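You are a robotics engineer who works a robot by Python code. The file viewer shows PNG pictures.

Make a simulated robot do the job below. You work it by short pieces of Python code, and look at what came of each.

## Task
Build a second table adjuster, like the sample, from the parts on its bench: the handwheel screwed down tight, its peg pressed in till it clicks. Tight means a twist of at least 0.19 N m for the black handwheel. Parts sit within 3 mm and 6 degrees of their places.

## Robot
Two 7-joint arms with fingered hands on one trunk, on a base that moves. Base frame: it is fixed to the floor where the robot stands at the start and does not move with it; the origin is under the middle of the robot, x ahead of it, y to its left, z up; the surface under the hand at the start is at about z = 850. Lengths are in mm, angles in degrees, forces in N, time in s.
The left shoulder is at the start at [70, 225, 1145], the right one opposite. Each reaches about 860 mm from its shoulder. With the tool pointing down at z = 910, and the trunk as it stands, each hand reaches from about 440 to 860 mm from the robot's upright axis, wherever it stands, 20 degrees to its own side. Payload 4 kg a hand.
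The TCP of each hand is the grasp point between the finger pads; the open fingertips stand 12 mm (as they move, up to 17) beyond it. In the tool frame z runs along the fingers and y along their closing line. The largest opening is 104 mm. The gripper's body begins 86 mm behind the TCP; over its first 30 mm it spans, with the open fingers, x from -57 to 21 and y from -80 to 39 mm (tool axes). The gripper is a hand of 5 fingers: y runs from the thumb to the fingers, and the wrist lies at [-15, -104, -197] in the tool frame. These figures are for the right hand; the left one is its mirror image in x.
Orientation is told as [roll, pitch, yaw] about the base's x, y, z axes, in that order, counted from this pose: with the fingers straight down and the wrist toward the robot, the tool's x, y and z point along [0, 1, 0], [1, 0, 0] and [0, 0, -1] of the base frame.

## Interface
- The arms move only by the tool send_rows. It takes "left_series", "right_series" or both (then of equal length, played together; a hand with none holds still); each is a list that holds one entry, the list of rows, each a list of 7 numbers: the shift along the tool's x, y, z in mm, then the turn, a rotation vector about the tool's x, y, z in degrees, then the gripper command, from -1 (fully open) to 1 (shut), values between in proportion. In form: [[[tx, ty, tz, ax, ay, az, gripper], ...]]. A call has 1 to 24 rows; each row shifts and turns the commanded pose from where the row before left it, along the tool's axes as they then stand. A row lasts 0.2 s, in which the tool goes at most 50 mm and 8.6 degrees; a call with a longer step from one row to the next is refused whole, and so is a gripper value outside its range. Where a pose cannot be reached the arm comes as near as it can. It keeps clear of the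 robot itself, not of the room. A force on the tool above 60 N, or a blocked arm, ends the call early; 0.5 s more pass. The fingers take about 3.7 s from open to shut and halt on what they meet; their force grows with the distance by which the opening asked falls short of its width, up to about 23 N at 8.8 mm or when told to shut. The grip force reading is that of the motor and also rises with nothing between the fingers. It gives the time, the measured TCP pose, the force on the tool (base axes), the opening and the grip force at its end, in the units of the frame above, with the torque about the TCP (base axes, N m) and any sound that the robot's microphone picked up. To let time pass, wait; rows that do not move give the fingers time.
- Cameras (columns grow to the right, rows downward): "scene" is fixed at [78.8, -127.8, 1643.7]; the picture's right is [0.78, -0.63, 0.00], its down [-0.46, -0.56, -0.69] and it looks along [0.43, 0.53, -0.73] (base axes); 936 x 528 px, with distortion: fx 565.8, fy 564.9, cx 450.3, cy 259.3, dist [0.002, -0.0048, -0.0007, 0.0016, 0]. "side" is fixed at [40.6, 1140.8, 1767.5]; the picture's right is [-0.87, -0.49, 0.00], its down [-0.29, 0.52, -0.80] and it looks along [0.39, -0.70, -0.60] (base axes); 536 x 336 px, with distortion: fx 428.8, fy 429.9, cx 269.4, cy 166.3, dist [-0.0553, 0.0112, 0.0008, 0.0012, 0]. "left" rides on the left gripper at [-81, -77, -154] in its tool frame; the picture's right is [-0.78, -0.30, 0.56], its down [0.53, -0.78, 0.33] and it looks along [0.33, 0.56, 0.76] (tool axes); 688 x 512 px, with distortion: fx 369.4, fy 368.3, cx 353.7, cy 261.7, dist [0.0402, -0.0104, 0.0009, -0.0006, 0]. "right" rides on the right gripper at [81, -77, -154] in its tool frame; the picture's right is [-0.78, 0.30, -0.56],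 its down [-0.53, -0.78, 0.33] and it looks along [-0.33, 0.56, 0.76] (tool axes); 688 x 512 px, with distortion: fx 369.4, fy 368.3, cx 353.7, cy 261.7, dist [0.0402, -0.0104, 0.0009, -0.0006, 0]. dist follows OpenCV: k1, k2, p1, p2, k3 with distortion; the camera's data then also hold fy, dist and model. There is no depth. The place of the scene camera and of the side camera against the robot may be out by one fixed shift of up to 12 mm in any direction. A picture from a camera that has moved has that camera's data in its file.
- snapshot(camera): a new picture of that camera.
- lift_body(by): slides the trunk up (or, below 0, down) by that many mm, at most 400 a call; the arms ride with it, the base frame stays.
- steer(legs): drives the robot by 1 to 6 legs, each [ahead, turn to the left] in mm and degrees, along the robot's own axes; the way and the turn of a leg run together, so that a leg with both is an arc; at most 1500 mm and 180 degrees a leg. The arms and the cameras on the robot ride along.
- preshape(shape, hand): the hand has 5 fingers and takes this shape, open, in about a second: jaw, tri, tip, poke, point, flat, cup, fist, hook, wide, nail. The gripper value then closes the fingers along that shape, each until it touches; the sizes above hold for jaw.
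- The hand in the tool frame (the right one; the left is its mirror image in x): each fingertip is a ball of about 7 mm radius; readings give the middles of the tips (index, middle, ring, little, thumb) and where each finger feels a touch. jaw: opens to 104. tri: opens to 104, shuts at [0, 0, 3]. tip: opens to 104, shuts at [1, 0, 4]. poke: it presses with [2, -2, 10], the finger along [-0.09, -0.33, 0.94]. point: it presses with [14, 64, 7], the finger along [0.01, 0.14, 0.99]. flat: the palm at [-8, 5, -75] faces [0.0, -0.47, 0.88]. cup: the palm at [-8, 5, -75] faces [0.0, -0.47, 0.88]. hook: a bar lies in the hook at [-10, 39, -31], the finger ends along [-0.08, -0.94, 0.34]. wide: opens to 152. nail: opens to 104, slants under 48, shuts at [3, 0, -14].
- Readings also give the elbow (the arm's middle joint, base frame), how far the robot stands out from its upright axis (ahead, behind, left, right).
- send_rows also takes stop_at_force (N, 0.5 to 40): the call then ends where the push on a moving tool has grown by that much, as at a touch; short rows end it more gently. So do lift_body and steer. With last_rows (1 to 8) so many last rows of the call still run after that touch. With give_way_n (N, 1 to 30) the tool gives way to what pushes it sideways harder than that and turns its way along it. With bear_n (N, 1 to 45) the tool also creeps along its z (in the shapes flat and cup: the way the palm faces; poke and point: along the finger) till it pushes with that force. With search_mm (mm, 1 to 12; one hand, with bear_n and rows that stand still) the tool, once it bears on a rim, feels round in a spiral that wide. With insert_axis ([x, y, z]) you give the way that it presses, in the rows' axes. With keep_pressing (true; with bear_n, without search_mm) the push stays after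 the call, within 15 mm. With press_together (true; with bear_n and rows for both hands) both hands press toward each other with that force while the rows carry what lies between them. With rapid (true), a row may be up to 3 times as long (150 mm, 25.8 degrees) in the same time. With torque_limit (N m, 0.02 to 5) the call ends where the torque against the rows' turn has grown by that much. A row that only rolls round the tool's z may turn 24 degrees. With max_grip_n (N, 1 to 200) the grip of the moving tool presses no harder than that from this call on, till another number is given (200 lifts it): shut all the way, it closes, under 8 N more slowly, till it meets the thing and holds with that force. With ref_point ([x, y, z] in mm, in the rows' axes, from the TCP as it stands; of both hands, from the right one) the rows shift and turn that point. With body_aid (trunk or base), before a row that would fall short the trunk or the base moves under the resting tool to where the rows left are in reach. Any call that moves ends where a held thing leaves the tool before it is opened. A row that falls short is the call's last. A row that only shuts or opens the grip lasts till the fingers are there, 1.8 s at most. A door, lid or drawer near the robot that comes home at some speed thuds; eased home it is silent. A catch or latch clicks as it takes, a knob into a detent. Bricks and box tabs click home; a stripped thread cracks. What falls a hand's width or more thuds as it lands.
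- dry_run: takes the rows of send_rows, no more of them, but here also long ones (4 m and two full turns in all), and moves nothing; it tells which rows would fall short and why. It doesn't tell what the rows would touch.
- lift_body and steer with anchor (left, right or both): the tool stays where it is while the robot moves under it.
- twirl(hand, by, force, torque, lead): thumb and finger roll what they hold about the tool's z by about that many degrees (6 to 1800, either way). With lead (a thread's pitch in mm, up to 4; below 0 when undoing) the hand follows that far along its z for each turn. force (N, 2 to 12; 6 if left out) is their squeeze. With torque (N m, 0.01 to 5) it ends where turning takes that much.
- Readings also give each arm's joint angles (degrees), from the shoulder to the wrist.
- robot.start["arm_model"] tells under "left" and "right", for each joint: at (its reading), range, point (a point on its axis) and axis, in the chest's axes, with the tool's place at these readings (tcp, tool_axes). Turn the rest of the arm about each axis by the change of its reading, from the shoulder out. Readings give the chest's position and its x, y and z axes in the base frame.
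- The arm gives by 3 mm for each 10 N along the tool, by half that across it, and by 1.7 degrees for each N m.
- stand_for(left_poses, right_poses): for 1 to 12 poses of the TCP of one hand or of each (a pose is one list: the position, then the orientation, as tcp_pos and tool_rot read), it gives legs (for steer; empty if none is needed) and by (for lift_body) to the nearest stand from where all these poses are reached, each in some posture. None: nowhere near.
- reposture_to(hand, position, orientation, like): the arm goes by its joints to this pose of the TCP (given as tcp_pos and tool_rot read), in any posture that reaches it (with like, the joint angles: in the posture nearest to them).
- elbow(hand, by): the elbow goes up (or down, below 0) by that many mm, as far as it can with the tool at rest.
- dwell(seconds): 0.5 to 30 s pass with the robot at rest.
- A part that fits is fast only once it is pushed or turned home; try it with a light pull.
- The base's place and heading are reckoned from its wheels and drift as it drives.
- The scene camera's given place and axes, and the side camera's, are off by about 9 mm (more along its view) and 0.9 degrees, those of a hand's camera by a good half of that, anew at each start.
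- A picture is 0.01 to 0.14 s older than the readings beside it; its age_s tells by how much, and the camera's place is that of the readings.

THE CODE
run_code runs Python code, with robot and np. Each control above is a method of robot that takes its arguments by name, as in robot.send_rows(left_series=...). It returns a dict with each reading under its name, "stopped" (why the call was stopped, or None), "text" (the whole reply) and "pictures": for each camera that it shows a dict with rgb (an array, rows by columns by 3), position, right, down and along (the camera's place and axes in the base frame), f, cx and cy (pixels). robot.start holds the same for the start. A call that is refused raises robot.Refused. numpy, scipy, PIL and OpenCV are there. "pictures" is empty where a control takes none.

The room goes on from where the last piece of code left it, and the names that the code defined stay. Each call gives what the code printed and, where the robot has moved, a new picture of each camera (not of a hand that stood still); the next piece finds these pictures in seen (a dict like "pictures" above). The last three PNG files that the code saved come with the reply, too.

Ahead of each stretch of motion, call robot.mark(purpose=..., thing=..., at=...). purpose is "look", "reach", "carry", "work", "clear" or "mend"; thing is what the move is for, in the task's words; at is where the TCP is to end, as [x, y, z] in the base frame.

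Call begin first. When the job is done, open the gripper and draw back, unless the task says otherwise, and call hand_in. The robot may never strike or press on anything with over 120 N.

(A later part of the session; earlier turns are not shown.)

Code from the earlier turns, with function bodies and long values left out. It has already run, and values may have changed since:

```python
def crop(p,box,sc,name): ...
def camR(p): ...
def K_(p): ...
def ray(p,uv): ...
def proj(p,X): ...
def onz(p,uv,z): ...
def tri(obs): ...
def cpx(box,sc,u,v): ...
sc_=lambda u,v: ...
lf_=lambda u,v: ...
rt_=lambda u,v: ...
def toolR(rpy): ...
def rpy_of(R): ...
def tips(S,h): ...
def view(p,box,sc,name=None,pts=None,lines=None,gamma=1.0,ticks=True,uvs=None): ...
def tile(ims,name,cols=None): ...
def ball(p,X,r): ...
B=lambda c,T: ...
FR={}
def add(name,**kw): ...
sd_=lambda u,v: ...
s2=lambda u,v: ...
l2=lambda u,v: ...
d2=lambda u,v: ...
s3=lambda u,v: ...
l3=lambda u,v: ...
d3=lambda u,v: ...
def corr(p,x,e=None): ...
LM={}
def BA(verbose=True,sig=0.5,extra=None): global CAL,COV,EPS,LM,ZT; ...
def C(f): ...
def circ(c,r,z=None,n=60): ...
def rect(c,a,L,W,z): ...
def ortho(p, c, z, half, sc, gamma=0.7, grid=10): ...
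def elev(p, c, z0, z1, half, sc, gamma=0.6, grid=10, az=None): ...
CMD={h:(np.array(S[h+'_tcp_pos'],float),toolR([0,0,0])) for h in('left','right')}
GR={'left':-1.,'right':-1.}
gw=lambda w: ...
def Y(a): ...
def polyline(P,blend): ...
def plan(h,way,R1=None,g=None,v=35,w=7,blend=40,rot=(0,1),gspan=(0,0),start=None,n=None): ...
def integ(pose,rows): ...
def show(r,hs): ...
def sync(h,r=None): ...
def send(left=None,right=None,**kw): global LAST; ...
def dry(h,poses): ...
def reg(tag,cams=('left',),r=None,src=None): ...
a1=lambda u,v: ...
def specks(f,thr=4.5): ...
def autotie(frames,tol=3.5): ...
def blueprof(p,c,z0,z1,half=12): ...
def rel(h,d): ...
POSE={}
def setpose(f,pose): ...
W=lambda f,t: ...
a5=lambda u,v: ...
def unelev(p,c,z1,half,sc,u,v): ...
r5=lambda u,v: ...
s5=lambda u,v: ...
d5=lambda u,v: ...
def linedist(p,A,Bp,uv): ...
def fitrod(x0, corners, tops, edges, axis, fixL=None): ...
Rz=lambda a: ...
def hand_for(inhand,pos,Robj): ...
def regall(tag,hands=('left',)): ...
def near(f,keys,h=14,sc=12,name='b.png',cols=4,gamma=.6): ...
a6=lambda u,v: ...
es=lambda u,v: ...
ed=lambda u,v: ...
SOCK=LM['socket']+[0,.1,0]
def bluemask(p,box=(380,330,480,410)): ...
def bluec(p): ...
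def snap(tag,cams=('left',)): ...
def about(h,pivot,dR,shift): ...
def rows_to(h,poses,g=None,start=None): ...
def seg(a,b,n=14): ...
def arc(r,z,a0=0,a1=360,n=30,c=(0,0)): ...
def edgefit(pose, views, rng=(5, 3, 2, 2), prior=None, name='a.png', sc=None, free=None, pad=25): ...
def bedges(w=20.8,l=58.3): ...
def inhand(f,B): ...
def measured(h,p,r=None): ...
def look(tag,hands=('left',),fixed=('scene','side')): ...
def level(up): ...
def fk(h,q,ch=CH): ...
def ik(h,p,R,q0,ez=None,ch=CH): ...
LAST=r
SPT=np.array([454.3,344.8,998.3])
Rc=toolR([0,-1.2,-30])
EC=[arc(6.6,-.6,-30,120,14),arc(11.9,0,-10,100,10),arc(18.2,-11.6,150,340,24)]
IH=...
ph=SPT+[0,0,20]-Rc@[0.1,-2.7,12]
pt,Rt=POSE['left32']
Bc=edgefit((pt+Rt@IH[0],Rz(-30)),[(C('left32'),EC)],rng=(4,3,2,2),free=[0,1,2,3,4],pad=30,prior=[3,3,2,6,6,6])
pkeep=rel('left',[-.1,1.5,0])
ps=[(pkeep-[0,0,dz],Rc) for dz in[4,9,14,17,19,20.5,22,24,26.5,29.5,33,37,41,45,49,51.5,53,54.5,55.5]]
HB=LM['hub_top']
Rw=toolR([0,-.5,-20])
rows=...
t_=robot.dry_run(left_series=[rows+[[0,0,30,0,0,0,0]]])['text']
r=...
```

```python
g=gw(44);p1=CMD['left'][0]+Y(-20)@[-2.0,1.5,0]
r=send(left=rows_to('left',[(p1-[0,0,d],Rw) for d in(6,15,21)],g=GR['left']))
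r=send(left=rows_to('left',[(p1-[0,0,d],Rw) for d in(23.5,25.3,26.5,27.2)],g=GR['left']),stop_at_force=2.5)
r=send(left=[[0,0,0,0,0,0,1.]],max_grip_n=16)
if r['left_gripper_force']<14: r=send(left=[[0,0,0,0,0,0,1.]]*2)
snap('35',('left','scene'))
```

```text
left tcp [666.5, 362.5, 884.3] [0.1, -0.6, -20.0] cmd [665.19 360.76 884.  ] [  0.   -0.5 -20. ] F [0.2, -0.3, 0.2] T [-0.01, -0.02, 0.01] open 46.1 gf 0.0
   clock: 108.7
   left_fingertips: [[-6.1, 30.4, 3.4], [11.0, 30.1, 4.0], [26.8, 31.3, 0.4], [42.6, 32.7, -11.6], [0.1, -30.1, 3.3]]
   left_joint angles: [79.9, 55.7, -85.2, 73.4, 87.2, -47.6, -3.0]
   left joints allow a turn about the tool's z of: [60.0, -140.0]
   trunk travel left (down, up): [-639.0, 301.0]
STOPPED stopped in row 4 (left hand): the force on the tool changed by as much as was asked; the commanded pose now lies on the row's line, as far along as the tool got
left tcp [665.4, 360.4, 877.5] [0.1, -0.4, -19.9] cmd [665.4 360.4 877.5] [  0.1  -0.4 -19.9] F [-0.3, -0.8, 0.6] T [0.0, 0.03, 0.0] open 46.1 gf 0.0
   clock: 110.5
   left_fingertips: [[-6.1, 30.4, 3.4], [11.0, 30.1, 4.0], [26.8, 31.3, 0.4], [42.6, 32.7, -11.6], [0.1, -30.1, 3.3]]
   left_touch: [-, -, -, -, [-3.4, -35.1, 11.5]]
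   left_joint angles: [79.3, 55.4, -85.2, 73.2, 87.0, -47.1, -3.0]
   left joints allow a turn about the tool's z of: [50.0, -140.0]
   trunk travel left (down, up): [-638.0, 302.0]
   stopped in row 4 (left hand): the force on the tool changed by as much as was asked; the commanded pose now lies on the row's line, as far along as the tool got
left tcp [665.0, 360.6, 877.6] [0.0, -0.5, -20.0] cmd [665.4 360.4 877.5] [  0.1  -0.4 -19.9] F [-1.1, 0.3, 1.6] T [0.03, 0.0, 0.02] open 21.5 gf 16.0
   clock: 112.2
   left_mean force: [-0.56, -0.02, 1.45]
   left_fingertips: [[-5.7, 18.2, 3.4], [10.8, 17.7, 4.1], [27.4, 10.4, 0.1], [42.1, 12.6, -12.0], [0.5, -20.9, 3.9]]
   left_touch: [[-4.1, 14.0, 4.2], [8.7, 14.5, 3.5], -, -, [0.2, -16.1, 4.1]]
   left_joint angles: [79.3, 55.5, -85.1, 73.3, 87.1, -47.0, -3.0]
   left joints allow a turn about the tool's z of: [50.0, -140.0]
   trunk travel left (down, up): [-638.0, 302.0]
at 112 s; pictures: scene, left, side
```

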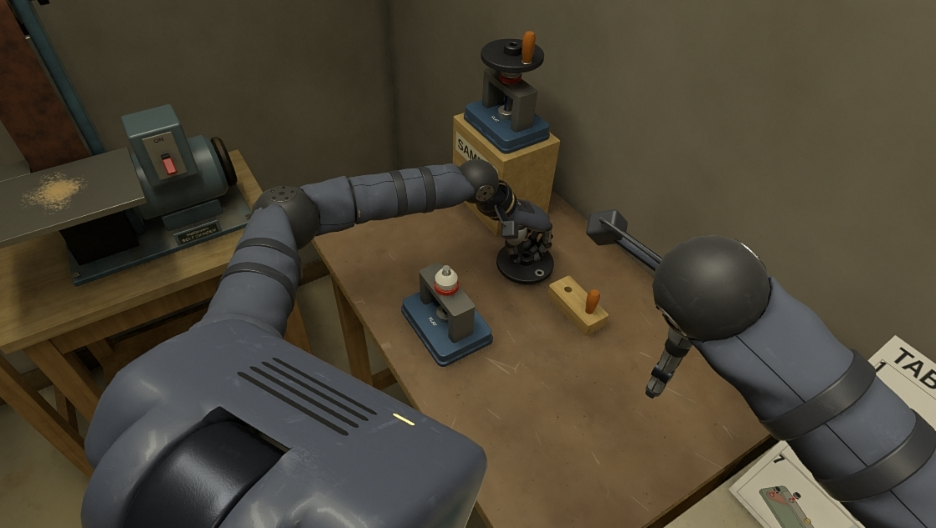

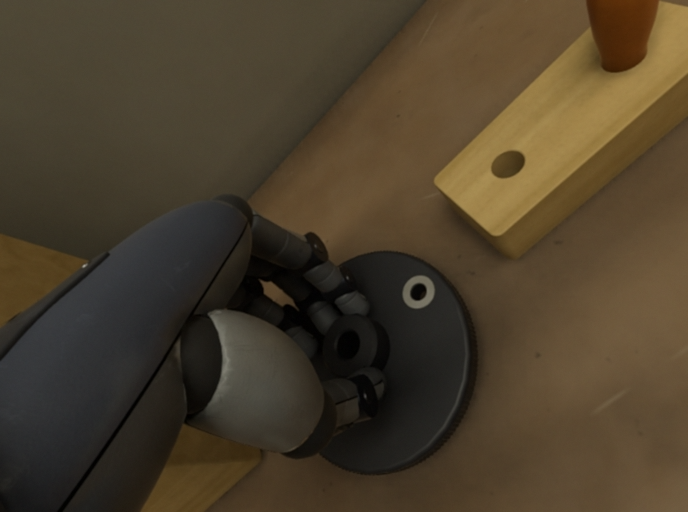

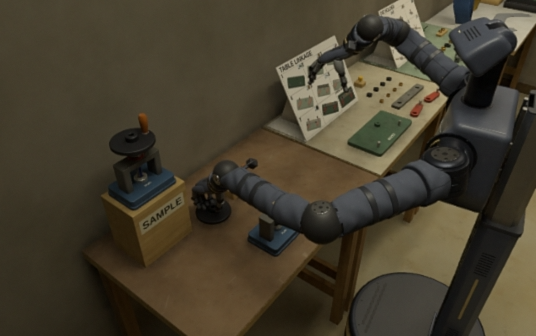

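```python
CMD['left']=(np.array([665.2,360.8,877.6]),Rw);setpose('left35',CMD['left'])
robot.mark(purpose='carry',thing='black handwheel',at=[455,343,1026])
r=send(left=plan('left',[rel('left',[0,0,9])],v=3.5)+[[0,0,0,0,0,0,1.]]*2)
snap('36',('left','scene'))
def wheelE(a,rng=((-50,115),(270,335))):
    # object frame: origin hub top; azimuths relative to the hand's yaw
    c=(41*np.cos(np.radians(a)),41*np.sin(np.radians(a)))
    return [arc(6.3,-.4,0,350,24),arc(9,-12.3,0,350,24,c)]+[arc(54.3,-14.3,*q,14) for q in rng]
EW=wheelE(-74.5,((135,150),(-40,5)))
for f,z in(('left34',878.6),('left35',878.6),('left36',887)):
    Bw=edgefit((np.array([664.5,362.5,z]),Rz(-20)),[(C(f),EW)],rng=(4,3,2,2),pad=25,prior=[3,3,2,6,6,6]);IH=inhand(f,Bw);print(IH[0])
tile([view(C(f),(290,235,490,490),3.8,gamma=.5) for f in('left35','left36')],'b.png')
```

```text
left tcp [664.9, 360.6, 885.8] [0.1, -0.4, -19.9] cmd [665.2 360.8 886.6] [  0.   -0.5 -20. ] F [0.2, 0.2, -4.5] T [0.01, 0.04, 0.0] open 20.6 gf 16.0
   clock: 113.8
   left_mean force: [-0.29, -0.16, -3.32]
   left_fingertips: [[-5.7, 18.2, 3.4], [10.8, 17.7, 4.1], [27.4, 10.4, 0.1], [42.1, 12.6, -12.0], [0.5, -20.9, 3.9]]
   left_touch: [[-3.6, 13.9, 4.1], [8.2, 14.0, 4.3], -, -, [0.2, -15.0, 2.9]]
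   left_joint angles: [80.1, 55.7, -84.7, 73.7, 87.0, -48.2, -2.8]
   left joints allow a turn about the tool's z of: [60.0, -140.0]
   trunk travel left (down, up): [-638.0, 302.0]
pos [664.19 361.62 879.95] rot [  0.04   0.76 -19.4 ] up [0.012, -0.005, 1.0] sd [0.14 0.1  0.17 0.36 0.28 0.26] med 0.5650714549726965
[-1.53  0.05 25.05]
pos [664.69 363.1  878.7 ] rot [ -0.82   0.12 -20.46] up [0.007, 0.013, 1.0] sd [0.15 0.13 0.18 0.38 0.37 0.25] med 0.6293328720164119
[ 1.98 -1.26 -1.11]
pos [664.75 363.08 887.13] rot [ -1.55   0.5  -20.6 ] up [0.018, 0.022, 1.0] sd [0.16 0.12 0.19 0.31 0.27 0.23] med 0.5120284816105894
[ 1.99 -1.19 -0.54]
at 114 s; pictures: scene, left, side, a.png, b.png
```

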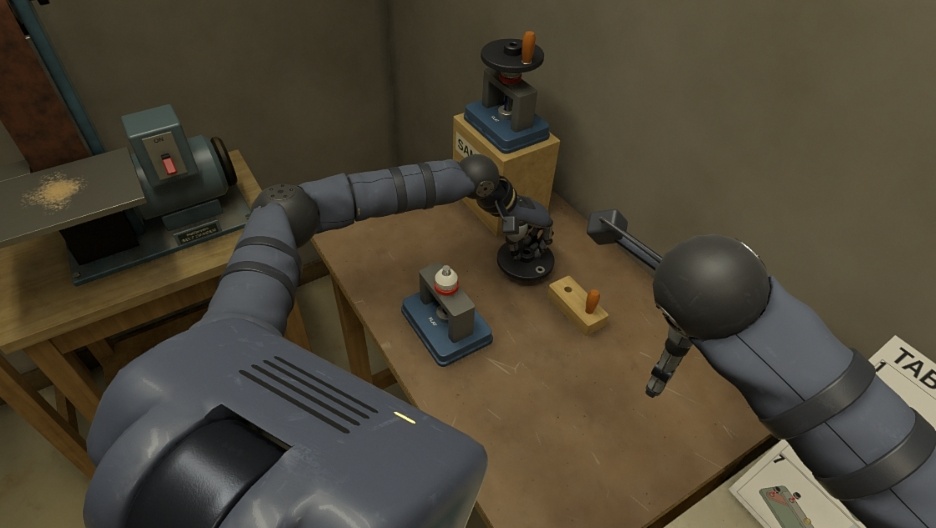

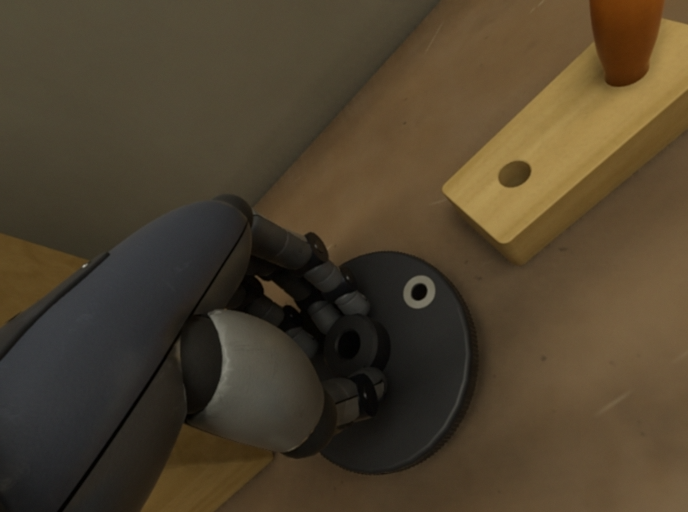

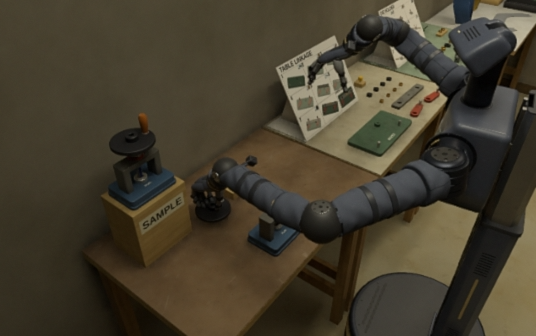

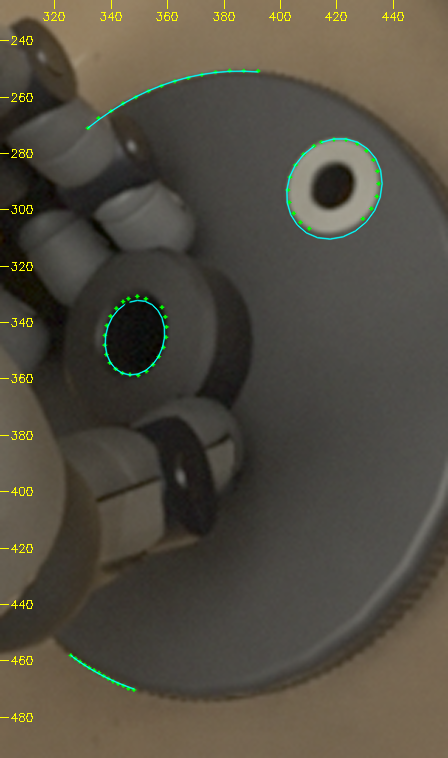

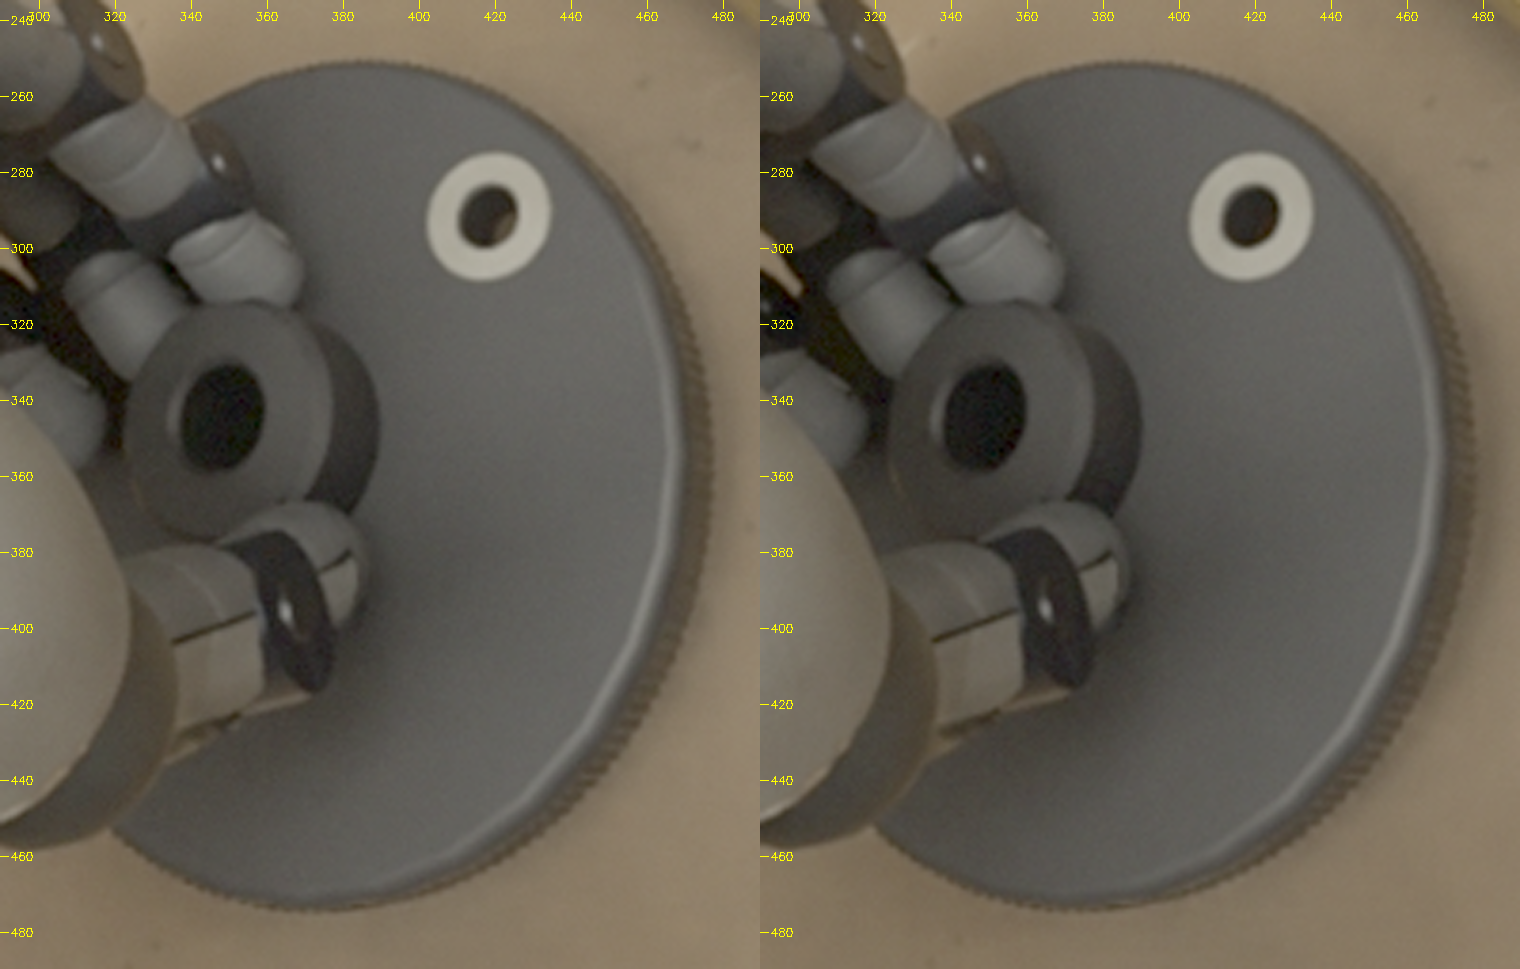

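```python
HUBT=np.array([1.9,-.9,-.6])
Rh=toolR([0,-.8,40]);ph=SPT+[0,0,28+9]-Rh@HUBT
p0=CMD['left'][0]
rows=plan('left',[[p0[0]-15,p0[1]-4,ph[2]+14],ph+[0,0,14],ph],Rh,v=24,w=5.5,blend=[80,22],rot=(.25,.93))
print(len(rows));t_=robot.dry_run(left_series=[rows[:22]+[[0,0,10,0,0,0,1],[0,0,0,0,0,200,1]]])['text'];print(t_)
if t_.startswith('every'):
    r=send(left=rows);snap('37',('left','scene','side'));print(measured('left',FR['left37'][1])[0])
    pt,Rt=POSE['left37']
    Bw=edgefit((pt+Rt@IH[0],Rt@IH[1]),[(C('left37'),EW)],rng=(4,3,2,2),pad=25,prior=[3,3,2,6,6,6],name=None);print(inhand('left37',Bw)[0])
    tile([elev(C(f),SOCK,935,1085,62,6,.6,grid=5) for f in('scene37','side37')],'c.png')
```

```text
19
every row is in reach
left fingertips at the last pose, as now bent (base frame): [[437.0, 344.0, 1021.0], [443.0, 328.0, 1021.0], [455.0, 315.0, 1025.0], [458.0, 300.0, 1036.0], [476.0, 352.0, 1022.0]]
left tcp [456.8, 345.2, 1034.1] [0.2, -0.4, 40.2] cmd [ 456.22  343.93 1034.71] [ 0.  -0.8 40. ] F [0.4, -0.1, -2.6] T [0.0, 0.0, -0.01] open 20.6 gf 15.2
   clock: 117.8
   left_fingertips: [[-5.7, 18.2, 3.4], [10.8, 17.7, 4.1], [27.4, 10.4, 0.1], [42.1, 12.6, -12.0], [-0.7, -19.3, 3.3]]
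   left_touch: [[-3.0, 13.9, 3.5], [8.2, 14.2, 4.1], -, -, [-0.1, -14.8, 3.7]]
   left_joint angles: [101.1, 72.3, -83.7, 128.4, 64.9, -103.5, 89.3]
   left joints allow a turn about the tool's z of: [240.0, -100.0]
   trunk travel left (down, up): [-638.0, 302.0]
[ 457.11  345.99 1034.14]
pos [ 454.86  344.26 1035.71] rot [-0.33  1.19 40.68] up [0.012, 0.018, 1.0] sd [0.08 0.12 0.13 0.33 0.19 0.24] med 0.41537745279114546
[ 1.13 -0.81 -1.01]
at 118 s; pictures: scene, left, side, c.png
```

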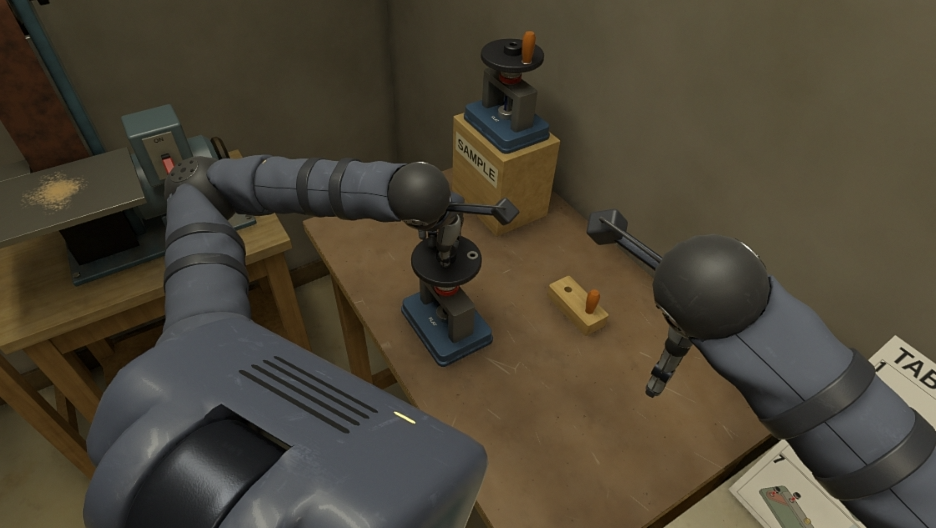

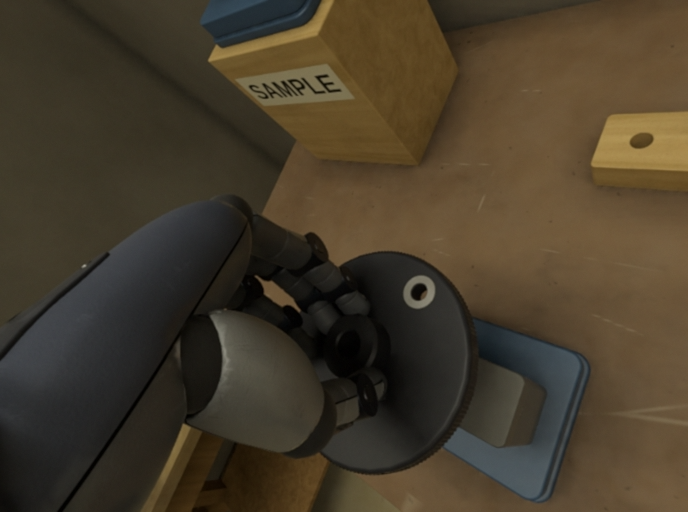

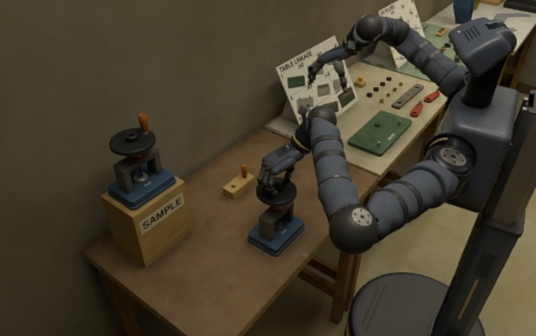

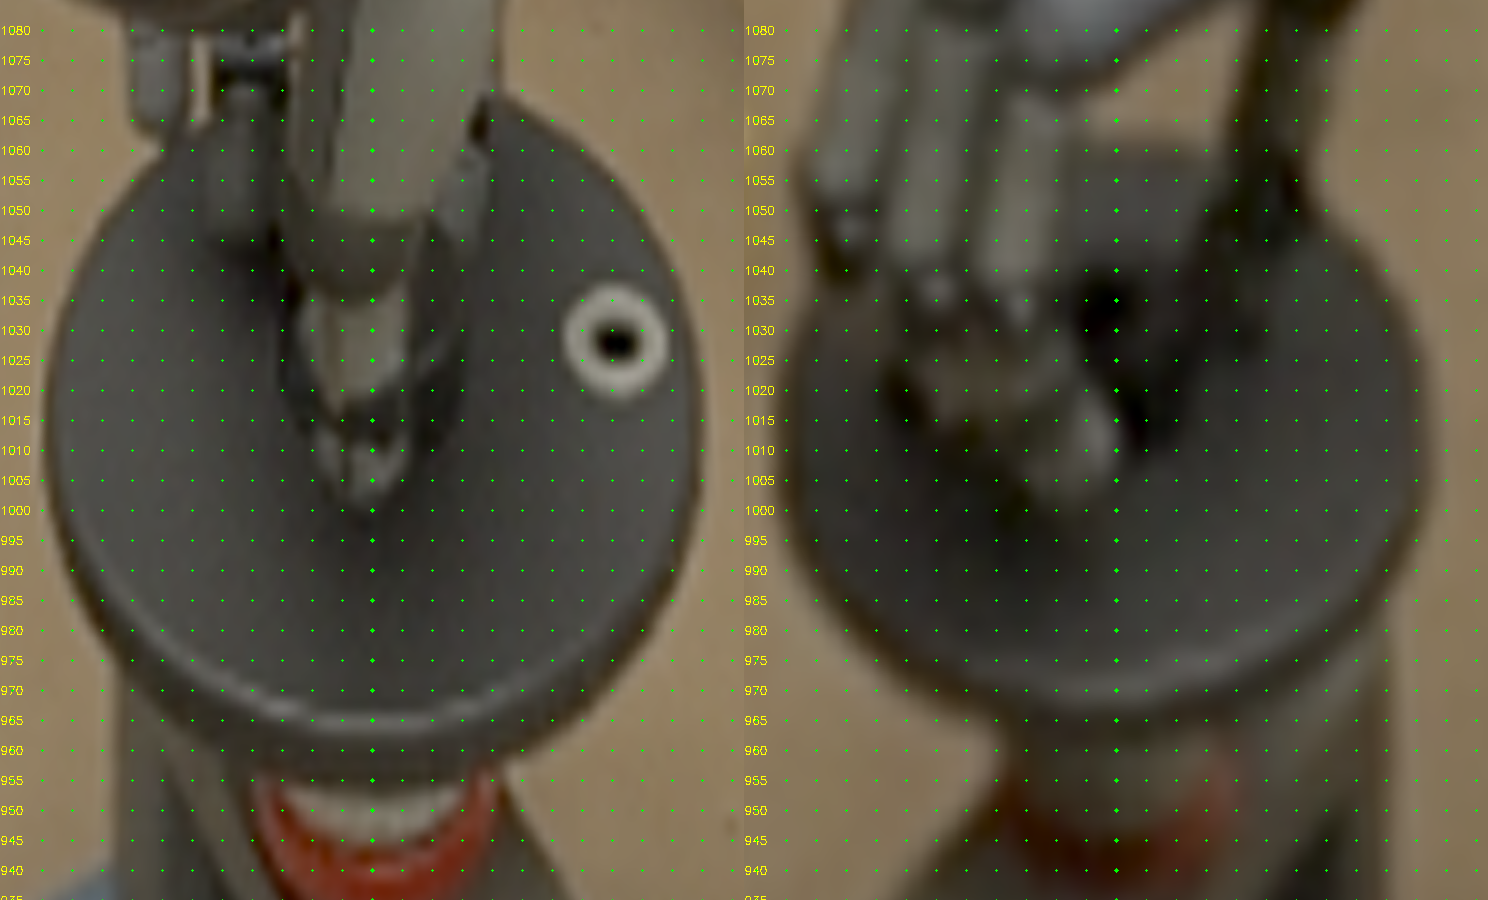

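```python
Rh=toolR([0,-1.1,40]);pkeep=rel('left',[-.5,-.6,0])
ps=[(pkeep-[0,0,dz],Rh) for dz in[2.5,5,7,8.2,9.4,10.6,11.8,13,14.2,15.4,16.6]]
r=send(left=rows_to('left',ps),stop_at_force=4.5);look('38')
pt,Rt=POSE['left38']
Bw=edgefit((pt+Rt@IH[0],Rt@IH[1]),[(C('left38'),EW)],rng=(4,3,2,2),pad=25,prior=[3,3,2,6,6,6],name=None);print(inhand('left38',Bw)[0])
tile([elev(C(f),SOCK,925,1075,62,6,.6,grid=5) for f in('scene38','side38')],'c.png')
```

```text
STOPPED stopped in row 8 (left hand): the force on the tool changed by as much as was asked; the commanded pose now lies on the row's line, as far along as the tool got
left tcp [455.7, 343.9, 1025.5] [0.3, -1.0, 40.1] cmd [ 455.7  343.9 1025.5] [ 0.3 -1.  40.1] F [-0.9, 0.1, -1.9] T [0.01, 0.02, 0.03] open 20.6 gf 15.9
   clock: 119.9
   left_fingertips: [[-5.7, 18.2, 3.4], [10.8, 17.7, 4.1], [27.4, 10.4, 0.1], [42.1, 12.6, -12.0], [-1.3, -19.2, 3.2]]
   left_touch: [[-4.1, 13.7, 3.9], [8.2, 13.8, 4.1], -, -, [-0.7, -15.9, 2.6]]
   left_joint angles: [99.9, 72.4, -84.2, 129.3, 63.5, -103.0, 90.2]
   left joints allow a turn about the tool's z of: [250.0, -90.0]
   trunk travel left (down, up): [-638.0, 302.0]
   stopped in row 8 (left hand): the force on the tool changed by as much as was asked; the commanded pose now lies on the row's line, as far along as the tool got
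left measured [ 455.78  343.94 1026.24] [ 0.27 -0.95 40.1 ]
pos [ 454.64  343.87 1027.46] rot [ 0.7   1.04 42.1 ] up [0.022, 0.003, 1.0] sd [0.09 0.12 0.13 0.36 0.22 0.25] med 0.3956617846818953
[ 0.68 -0.9  -1.23]
at 120 s; pictures: scene, left, side, c.png
```

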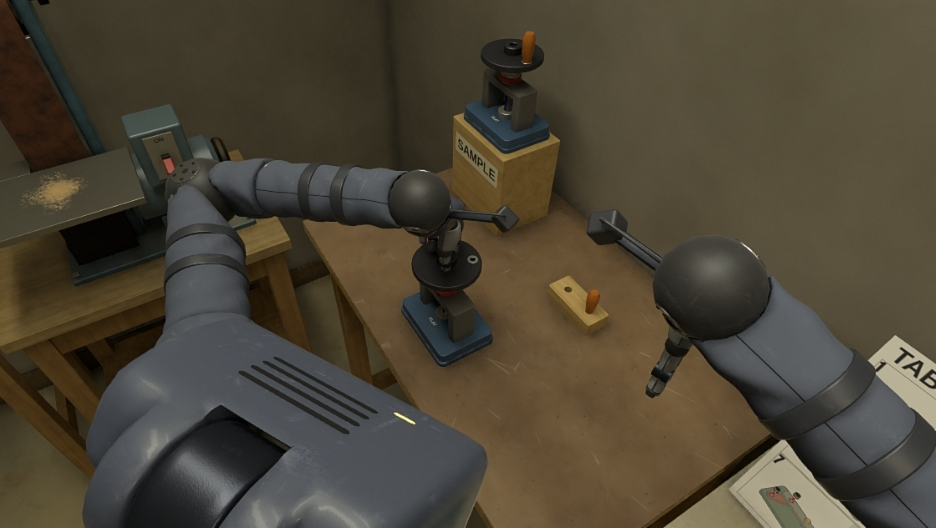

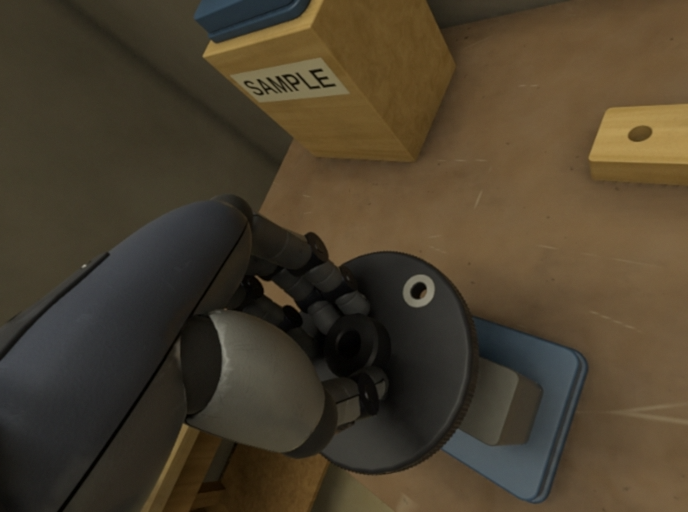

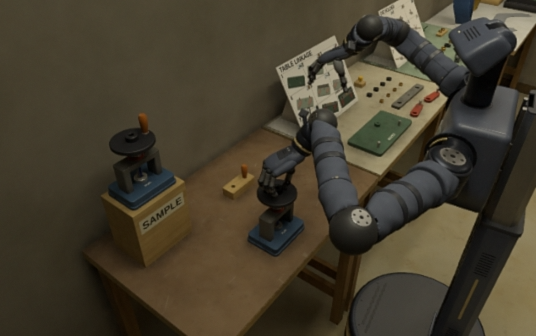

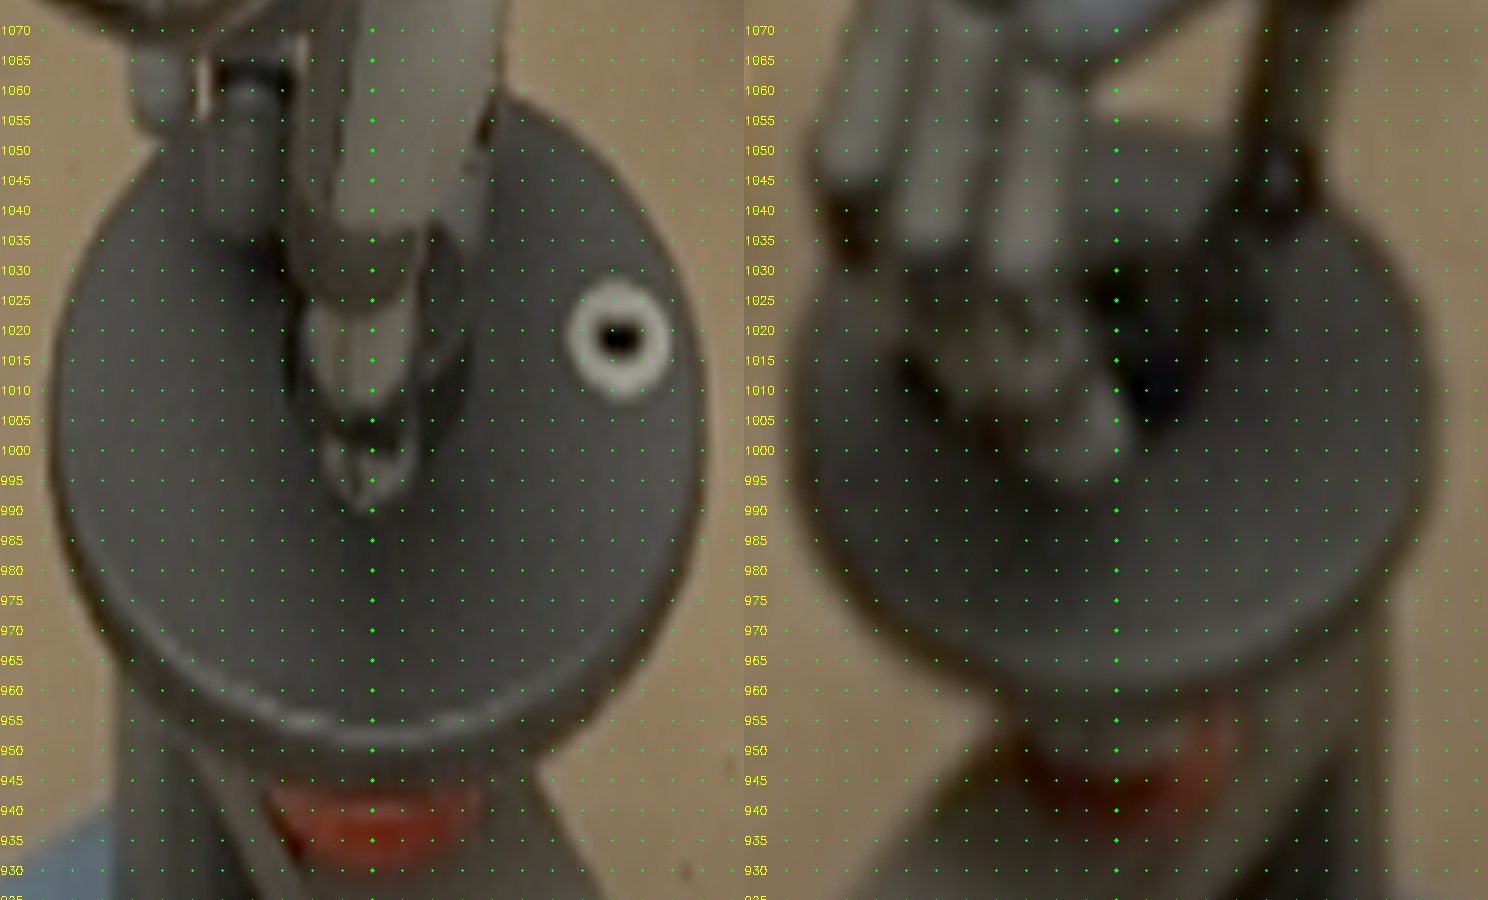

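```python
CMD['left']=(np.array([pkeep[0],pkeep[1],1025.5]),Rh)
Rh2=toolR([-.4,-1.5,40])
ps=[(rel('left',d),Rh2) for d in([0,.7,.2],[0,1.3,.2],[0,1.3,-.4],[0,1.3,-1.1],[0,1.3,-1.8],[0,1.3,-2.5],[0,1.3,-3.2],[0,1.3,-3.9])]
pkeep=ps[-1][0].copy()
r=send(left=rows_to('left',ps),stop_at_force=5);look('39')
def wheelchk(tag,z0=925):
    pt,Rt=POSE['left'+tag]
    B=edgefit((pt+Rt@IH[0],Rt@IH[1]),[(C('left'+tag),EW)],rng=(5,3,2,2),pad=25,prior=[3,3,2,6,6,6],name=None);print('in hand',inhand('left'+tag,B)[0])
    tile([elev(C(f+tag),SOCK,z0,z0+150,62,6,.6,grid=5) for f in('scene','side')],'c.png');return B
Bw=wheelchk('39')
```

```text
STOPPED stopped in row 8 (left hand): the force on the tool changed by as much as was asked; the commanded pose now lies on the row's line, as far along as the tool got
left tcp [456.0, 344.7, 1026.3] [-0.5, -1.3, 40.2] cmd [ 456.   344.7 1026.3] [-0.5 -1.3 40.2] F [0.0, -0.3, -1.9] T [-0.05, 0.03, 0.01] open 20.6 gf 15.8
   clock: 122.0
   left_fingertips: [[-5.7, 18.2, 3.4], [10.8, 17.7, 4.1], [27.4, 10.4, 0.1], [42.1, 12.6, -12.0], [-1.3, -19.2, 3.2]]
   left_touch: [[-3.9, 13.6, 4.7], [8.2, 13.8, 4.2], -, -, [-0.8, -17.4, 3.6]]
   left_joint angles: [99.6, 73.0, -83.9, 129.8, 63.1, -102.4, 90.4]
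   left joints allow a turn about the tool's z of: [250.0, -90.0]
   trunk travel left (down, up): [-638.0, 302.0]
   stopped in row 8 (left hand): the force on the tool changed by as much as was asked; the commanded pose now lies on the row's line, as far along as the tool got
left measured [ 455.91  344.88 1026.13] [-0.46 -1.33 40.18]
pos [ 454.85  344.84 1027.28] rot [ 0.58  1.35 42.27] up [0.024, 0.008, 1.0] sd [0.08 0.11 0.14 0.34 0.21 0.23] med 0.46284299119524686
in hand [ 0.64 -0.81 -1.17]
at 122 s; pictures: scene, side, c.png
```

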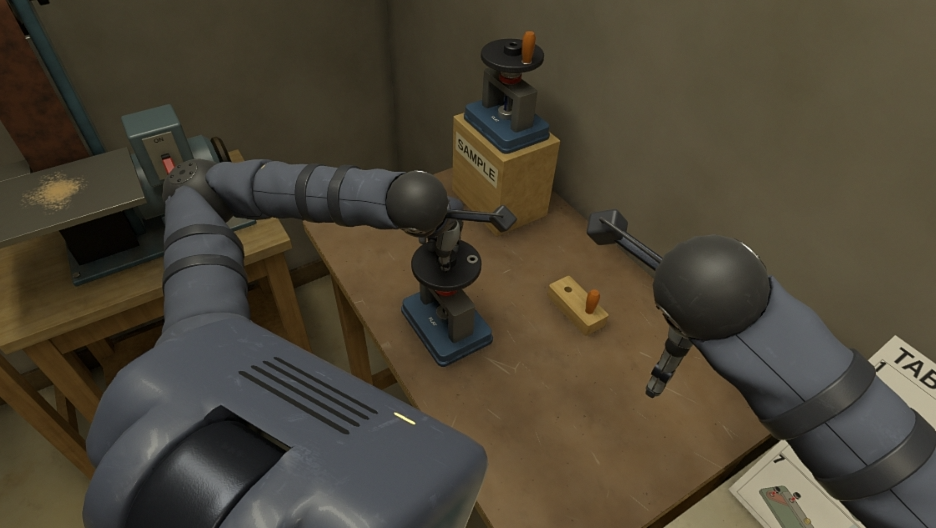

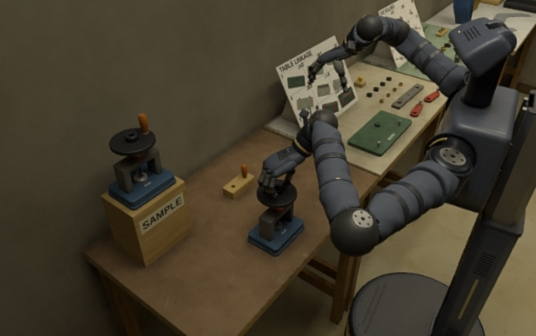

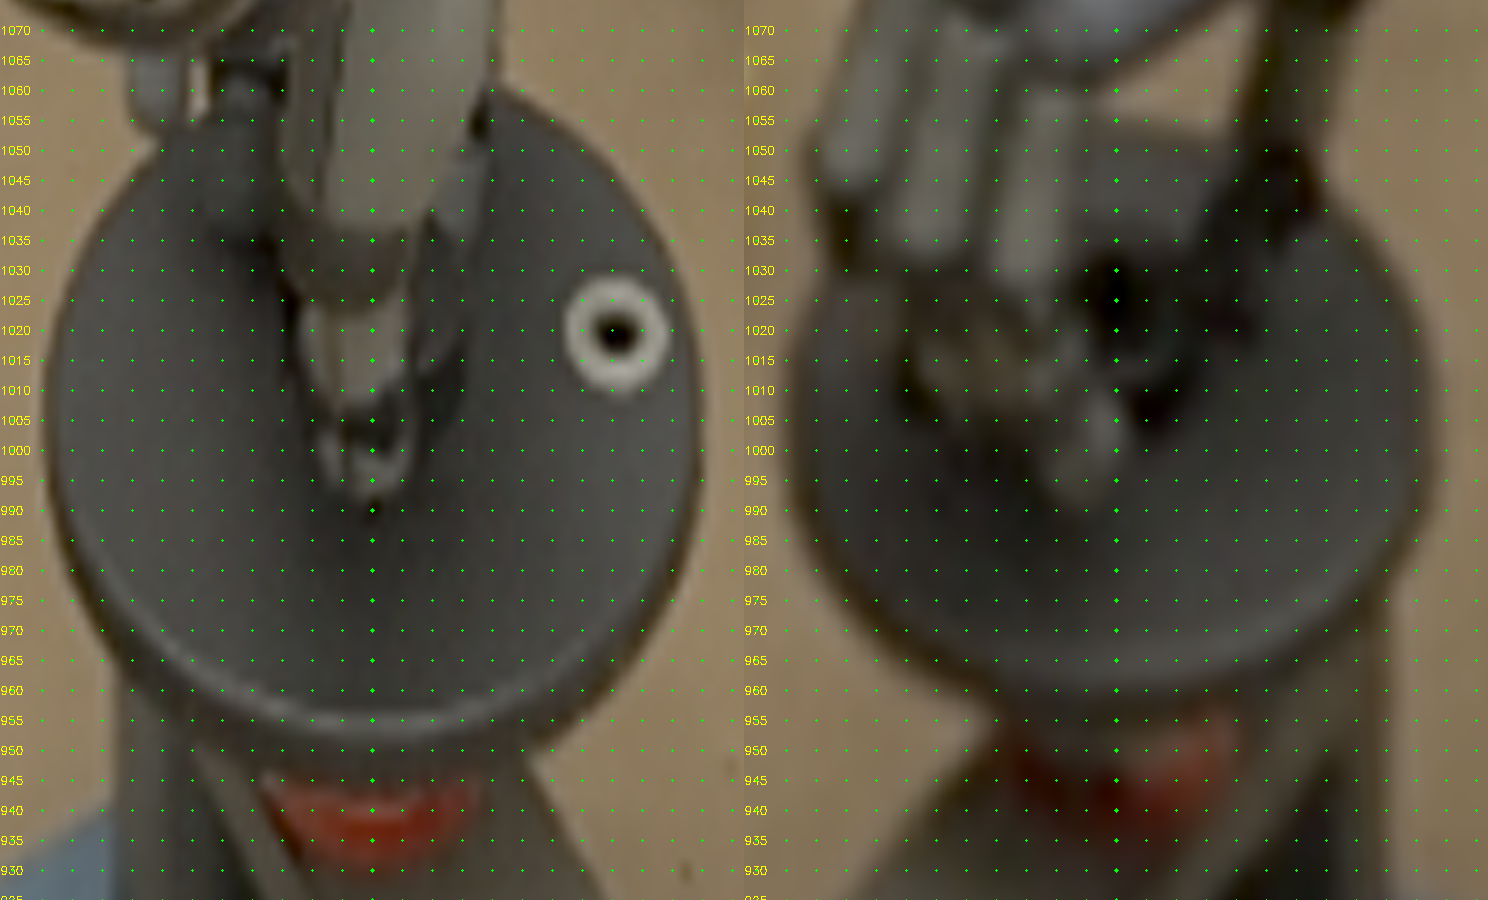

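```python
CMD['left']=(np.array([pkeep[0],pkeep[1],1025.8]),Rh2)
robot.mark(purpose='work',thing='black handwheel',at=[454,345,1025])
piv=CMD['left'][0]+Rh2@[.65,-.85,0]
ps=[about('left',piv,Rz(-8.3*k),np.array([0,0,-min(k,2)*.4])) for k in range(1,25)]
r=send(left=rows_to('left',ps),bear_n=3,torque_limit=.12);look('40')
print(r['text'][-500:])
IH=inhand('left39',Bw);Bw=wheelchk('40')
```

```text
left tcp [454.4, 345.5, 1025.3] [-0.2, -1.4, -159.3] cmd [ 454.4  345.5 1025.3] [  -0.2   -1.4 -159.3] F [-0.6, 1.2, -1.3] T [0.06, -0.03, 0.01] open 20.6 gf 15.5
   clock: 127.2
   left_fingertips: [[-5.7, 18.2, 3.4], [10.8, 17.7, 4.1], [27.4, 10.4, 0.1], [42.1, 12.6, -12.0], [-0.1, -21.3, 3.1]]
   left_touch: [[-3.9, 14.0, 3.3], [8.9, 14.1, 4.6], -, -, [-0.4, -16.4, 4.1]]
   left_joint angles: [112.2, 53.0, -110.7, 79.4, 132.4, -116.2, -128.4]
   left joints allow a turn about the tool's z of: [40.0, -300.0]
   trunk travel left (down, up): [-638.0, 302.0]
left measured [ 453.65  346.23 1025.56] [  -0.19   -1.44 -159.29]
, [-10.8, 58.8, 3.5], [-29.2, 58.7, 0.4], [-42.8, 57.0, -19.6], [0.0, -59.0, 2.3]]
right_joint angles: [109.8, 23.0, -72.0, 107.0, -102.3, 104.9, -100.1]
right_elbow: [358.2, -336.9, 1254.8]
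left joints allow a turn about the tool's z of: [40.0, -300.0]
trunk travel left (down, up): [-638.0, 302.0]
robot x, y, heading: [-2.4, -1.5, -0.1]
stands out: [624.0, 270.0, 550.0, 403.0]
chest position: [0.4, 0.5, 1143.0]
chest axes: [[1.0, 0.0001, -0.0002], [-0.0001, 1.0, -0.0007], [0.0002, 0.0007, 1.0]]
pos [ 455.22  345.37 1026.55] rot [  -1.09    0.49 -157.78] up [-0.001, -0.021, 1.0] sd [0.09 0.15 0.18 0.41 0.15 0.21] med 0.29857431263953493
in hand [ 1.35 -1.14 -1.03]
at 127 s; pictures: scene, left, side, c.png
```

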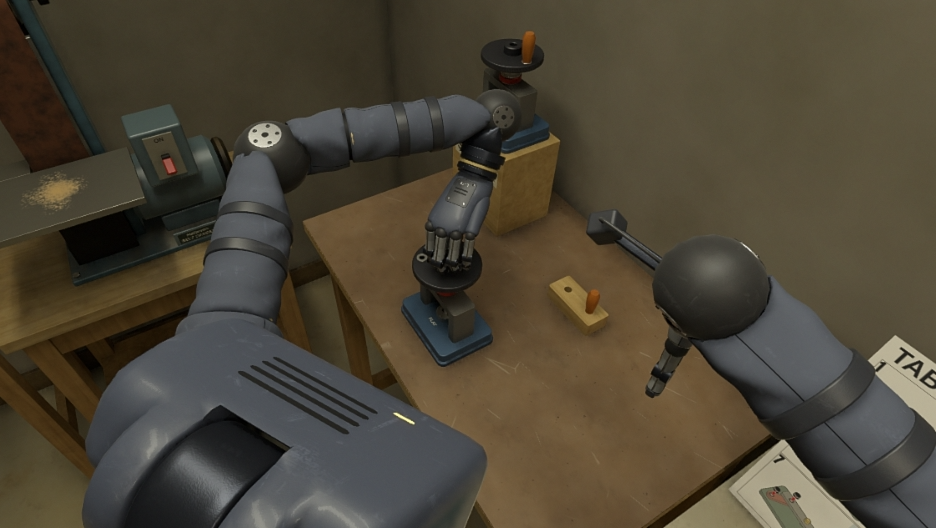

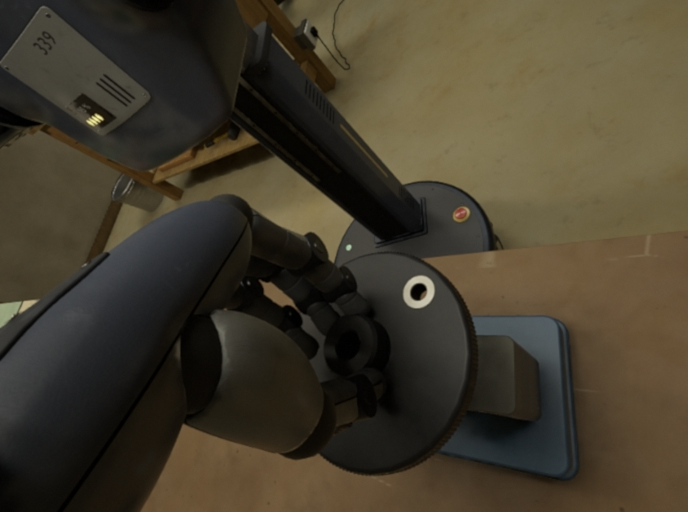

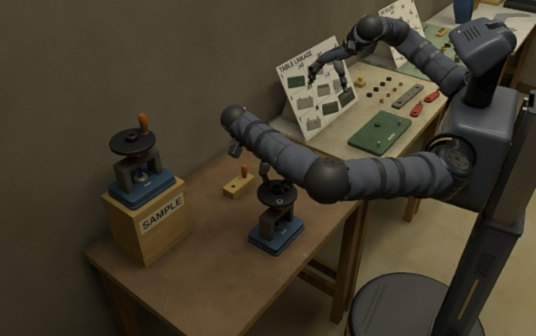

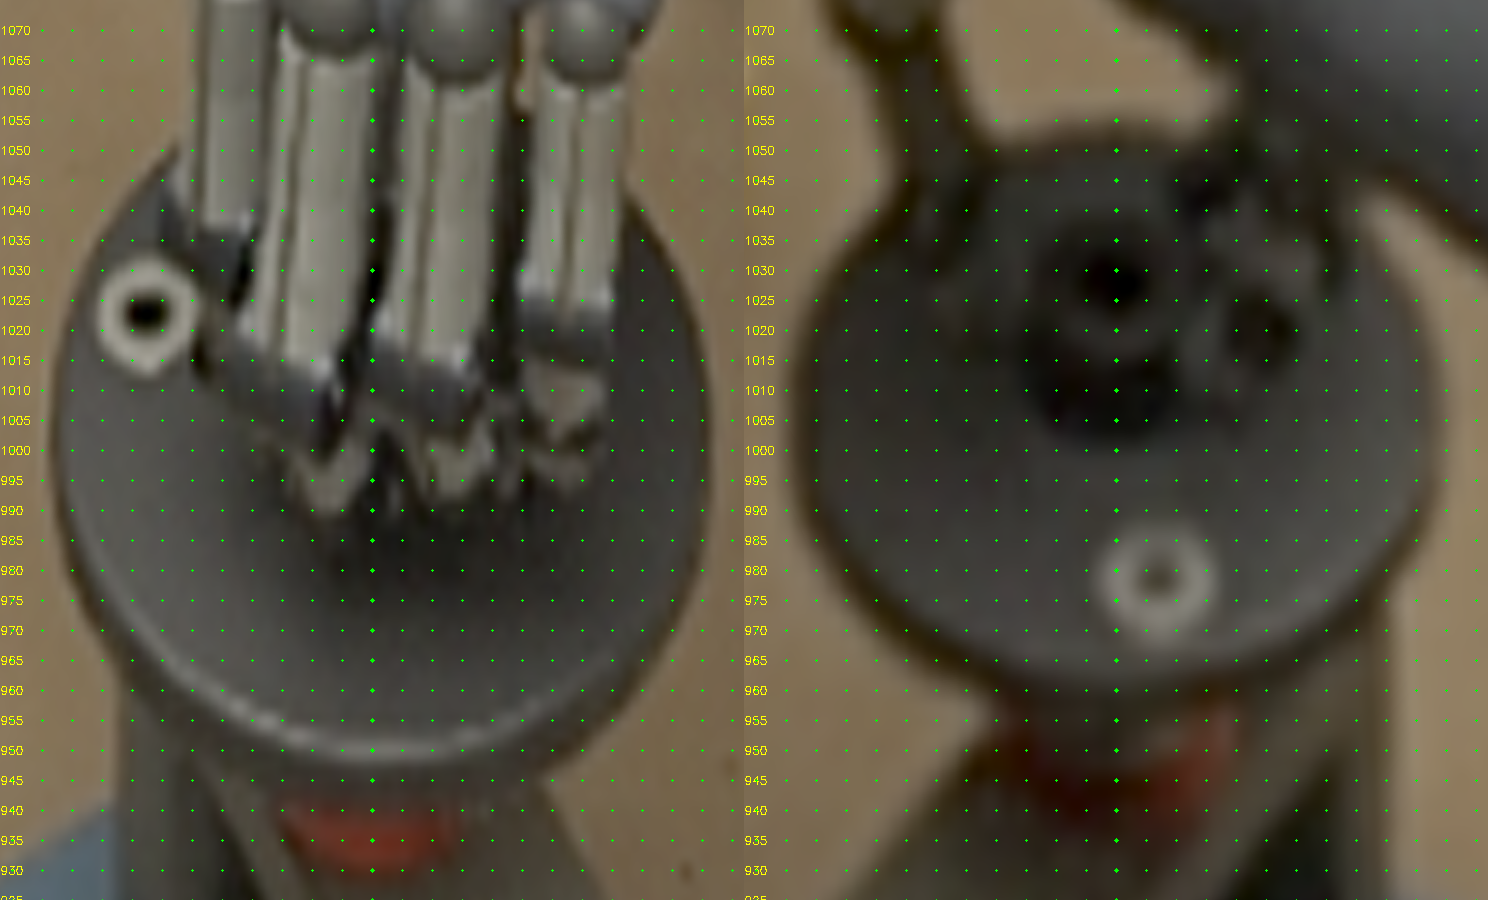

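```python
def dw(s=1.):
    global LAST
    r=robot.dwell(seconds=s);LAST=r;print('dwell',r['left_tcp_pos'],'meanF',r.get('left_mean force'),'T',r['left_ft_torque'],{k:v for k,v in r.items() if 'mean' in k and 'left' in k});return r
dw(1.5)
Rn=CMD['left'][1]
r=send(left=rows_to('left',[(rel('left',[0,1.2*min(1,d/2),d]),Rn) for d in(1,2,3,3.5)]))
dw(1.5);look('41');IH=inhand('left40',Bw);Bw=wheelchk('41')
```

```text
dwell [453.9, 345.6, 1025.5] meanF [-0.36, 1.39, -1.52] T [0.0, -0.06, 0.0] {'left_mean force': [-0.36, 1.39, -1.52]}
left tcp [452.8, 345.9, 1026.3] [-0.5, -1.4, -159.1] cmd [ 454.4  346.7 1028.8] [  -0.2   -1.4 -159.3] F [-1.5, -0.6, -8.2] T [-0.02, -0.02, 0.0] open 19.0 gf 16.4
   clock: 129.7
   left_fingertips: [[-5.7, 18.2, 3.4], [10.8, 17.7, 4.1], [27.4, 10.4, 0.1], [42.1, 12.6, -12.0], [1.2, -21.1, 2.7]]
   left_touch: [[-3.7, 13.4, 4.3], [8.6, 13.8, 3.8], -, -, [0.9, -15.9, 3.8]]
   left_joint angles: [114.4, 52.5, -114.2, 79.4, 133.4, -115.4, -129.4]
   left joints allow a turn about the tool's z of: [40.0, -300.0]
   trunk travel left (down, up): [-638.0, 302.0]
dwell [453.0, 346.1, 1026.4] meanF [-1.73, -0.34, -7.41] T [0.01, -0.02, 0.01] {'left_mean force': [-1.73, -0.34, -7.41]}
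left measured [ 454.06  346.97 1026.23] [  -0.54   -1.41 -159.26]
pos [ 455.61  346.12 1026.17] rot [  -0.45   -0.08 -157.57] up [0.004, -0.007, 1.0] sd [0.1  0.14 0.18 0.48 0.17 0.22] med 0.3479316943897224
in hand [ 1.35 -1.15  0.03]
at 131 s; pictures: scene, side, c.png
```

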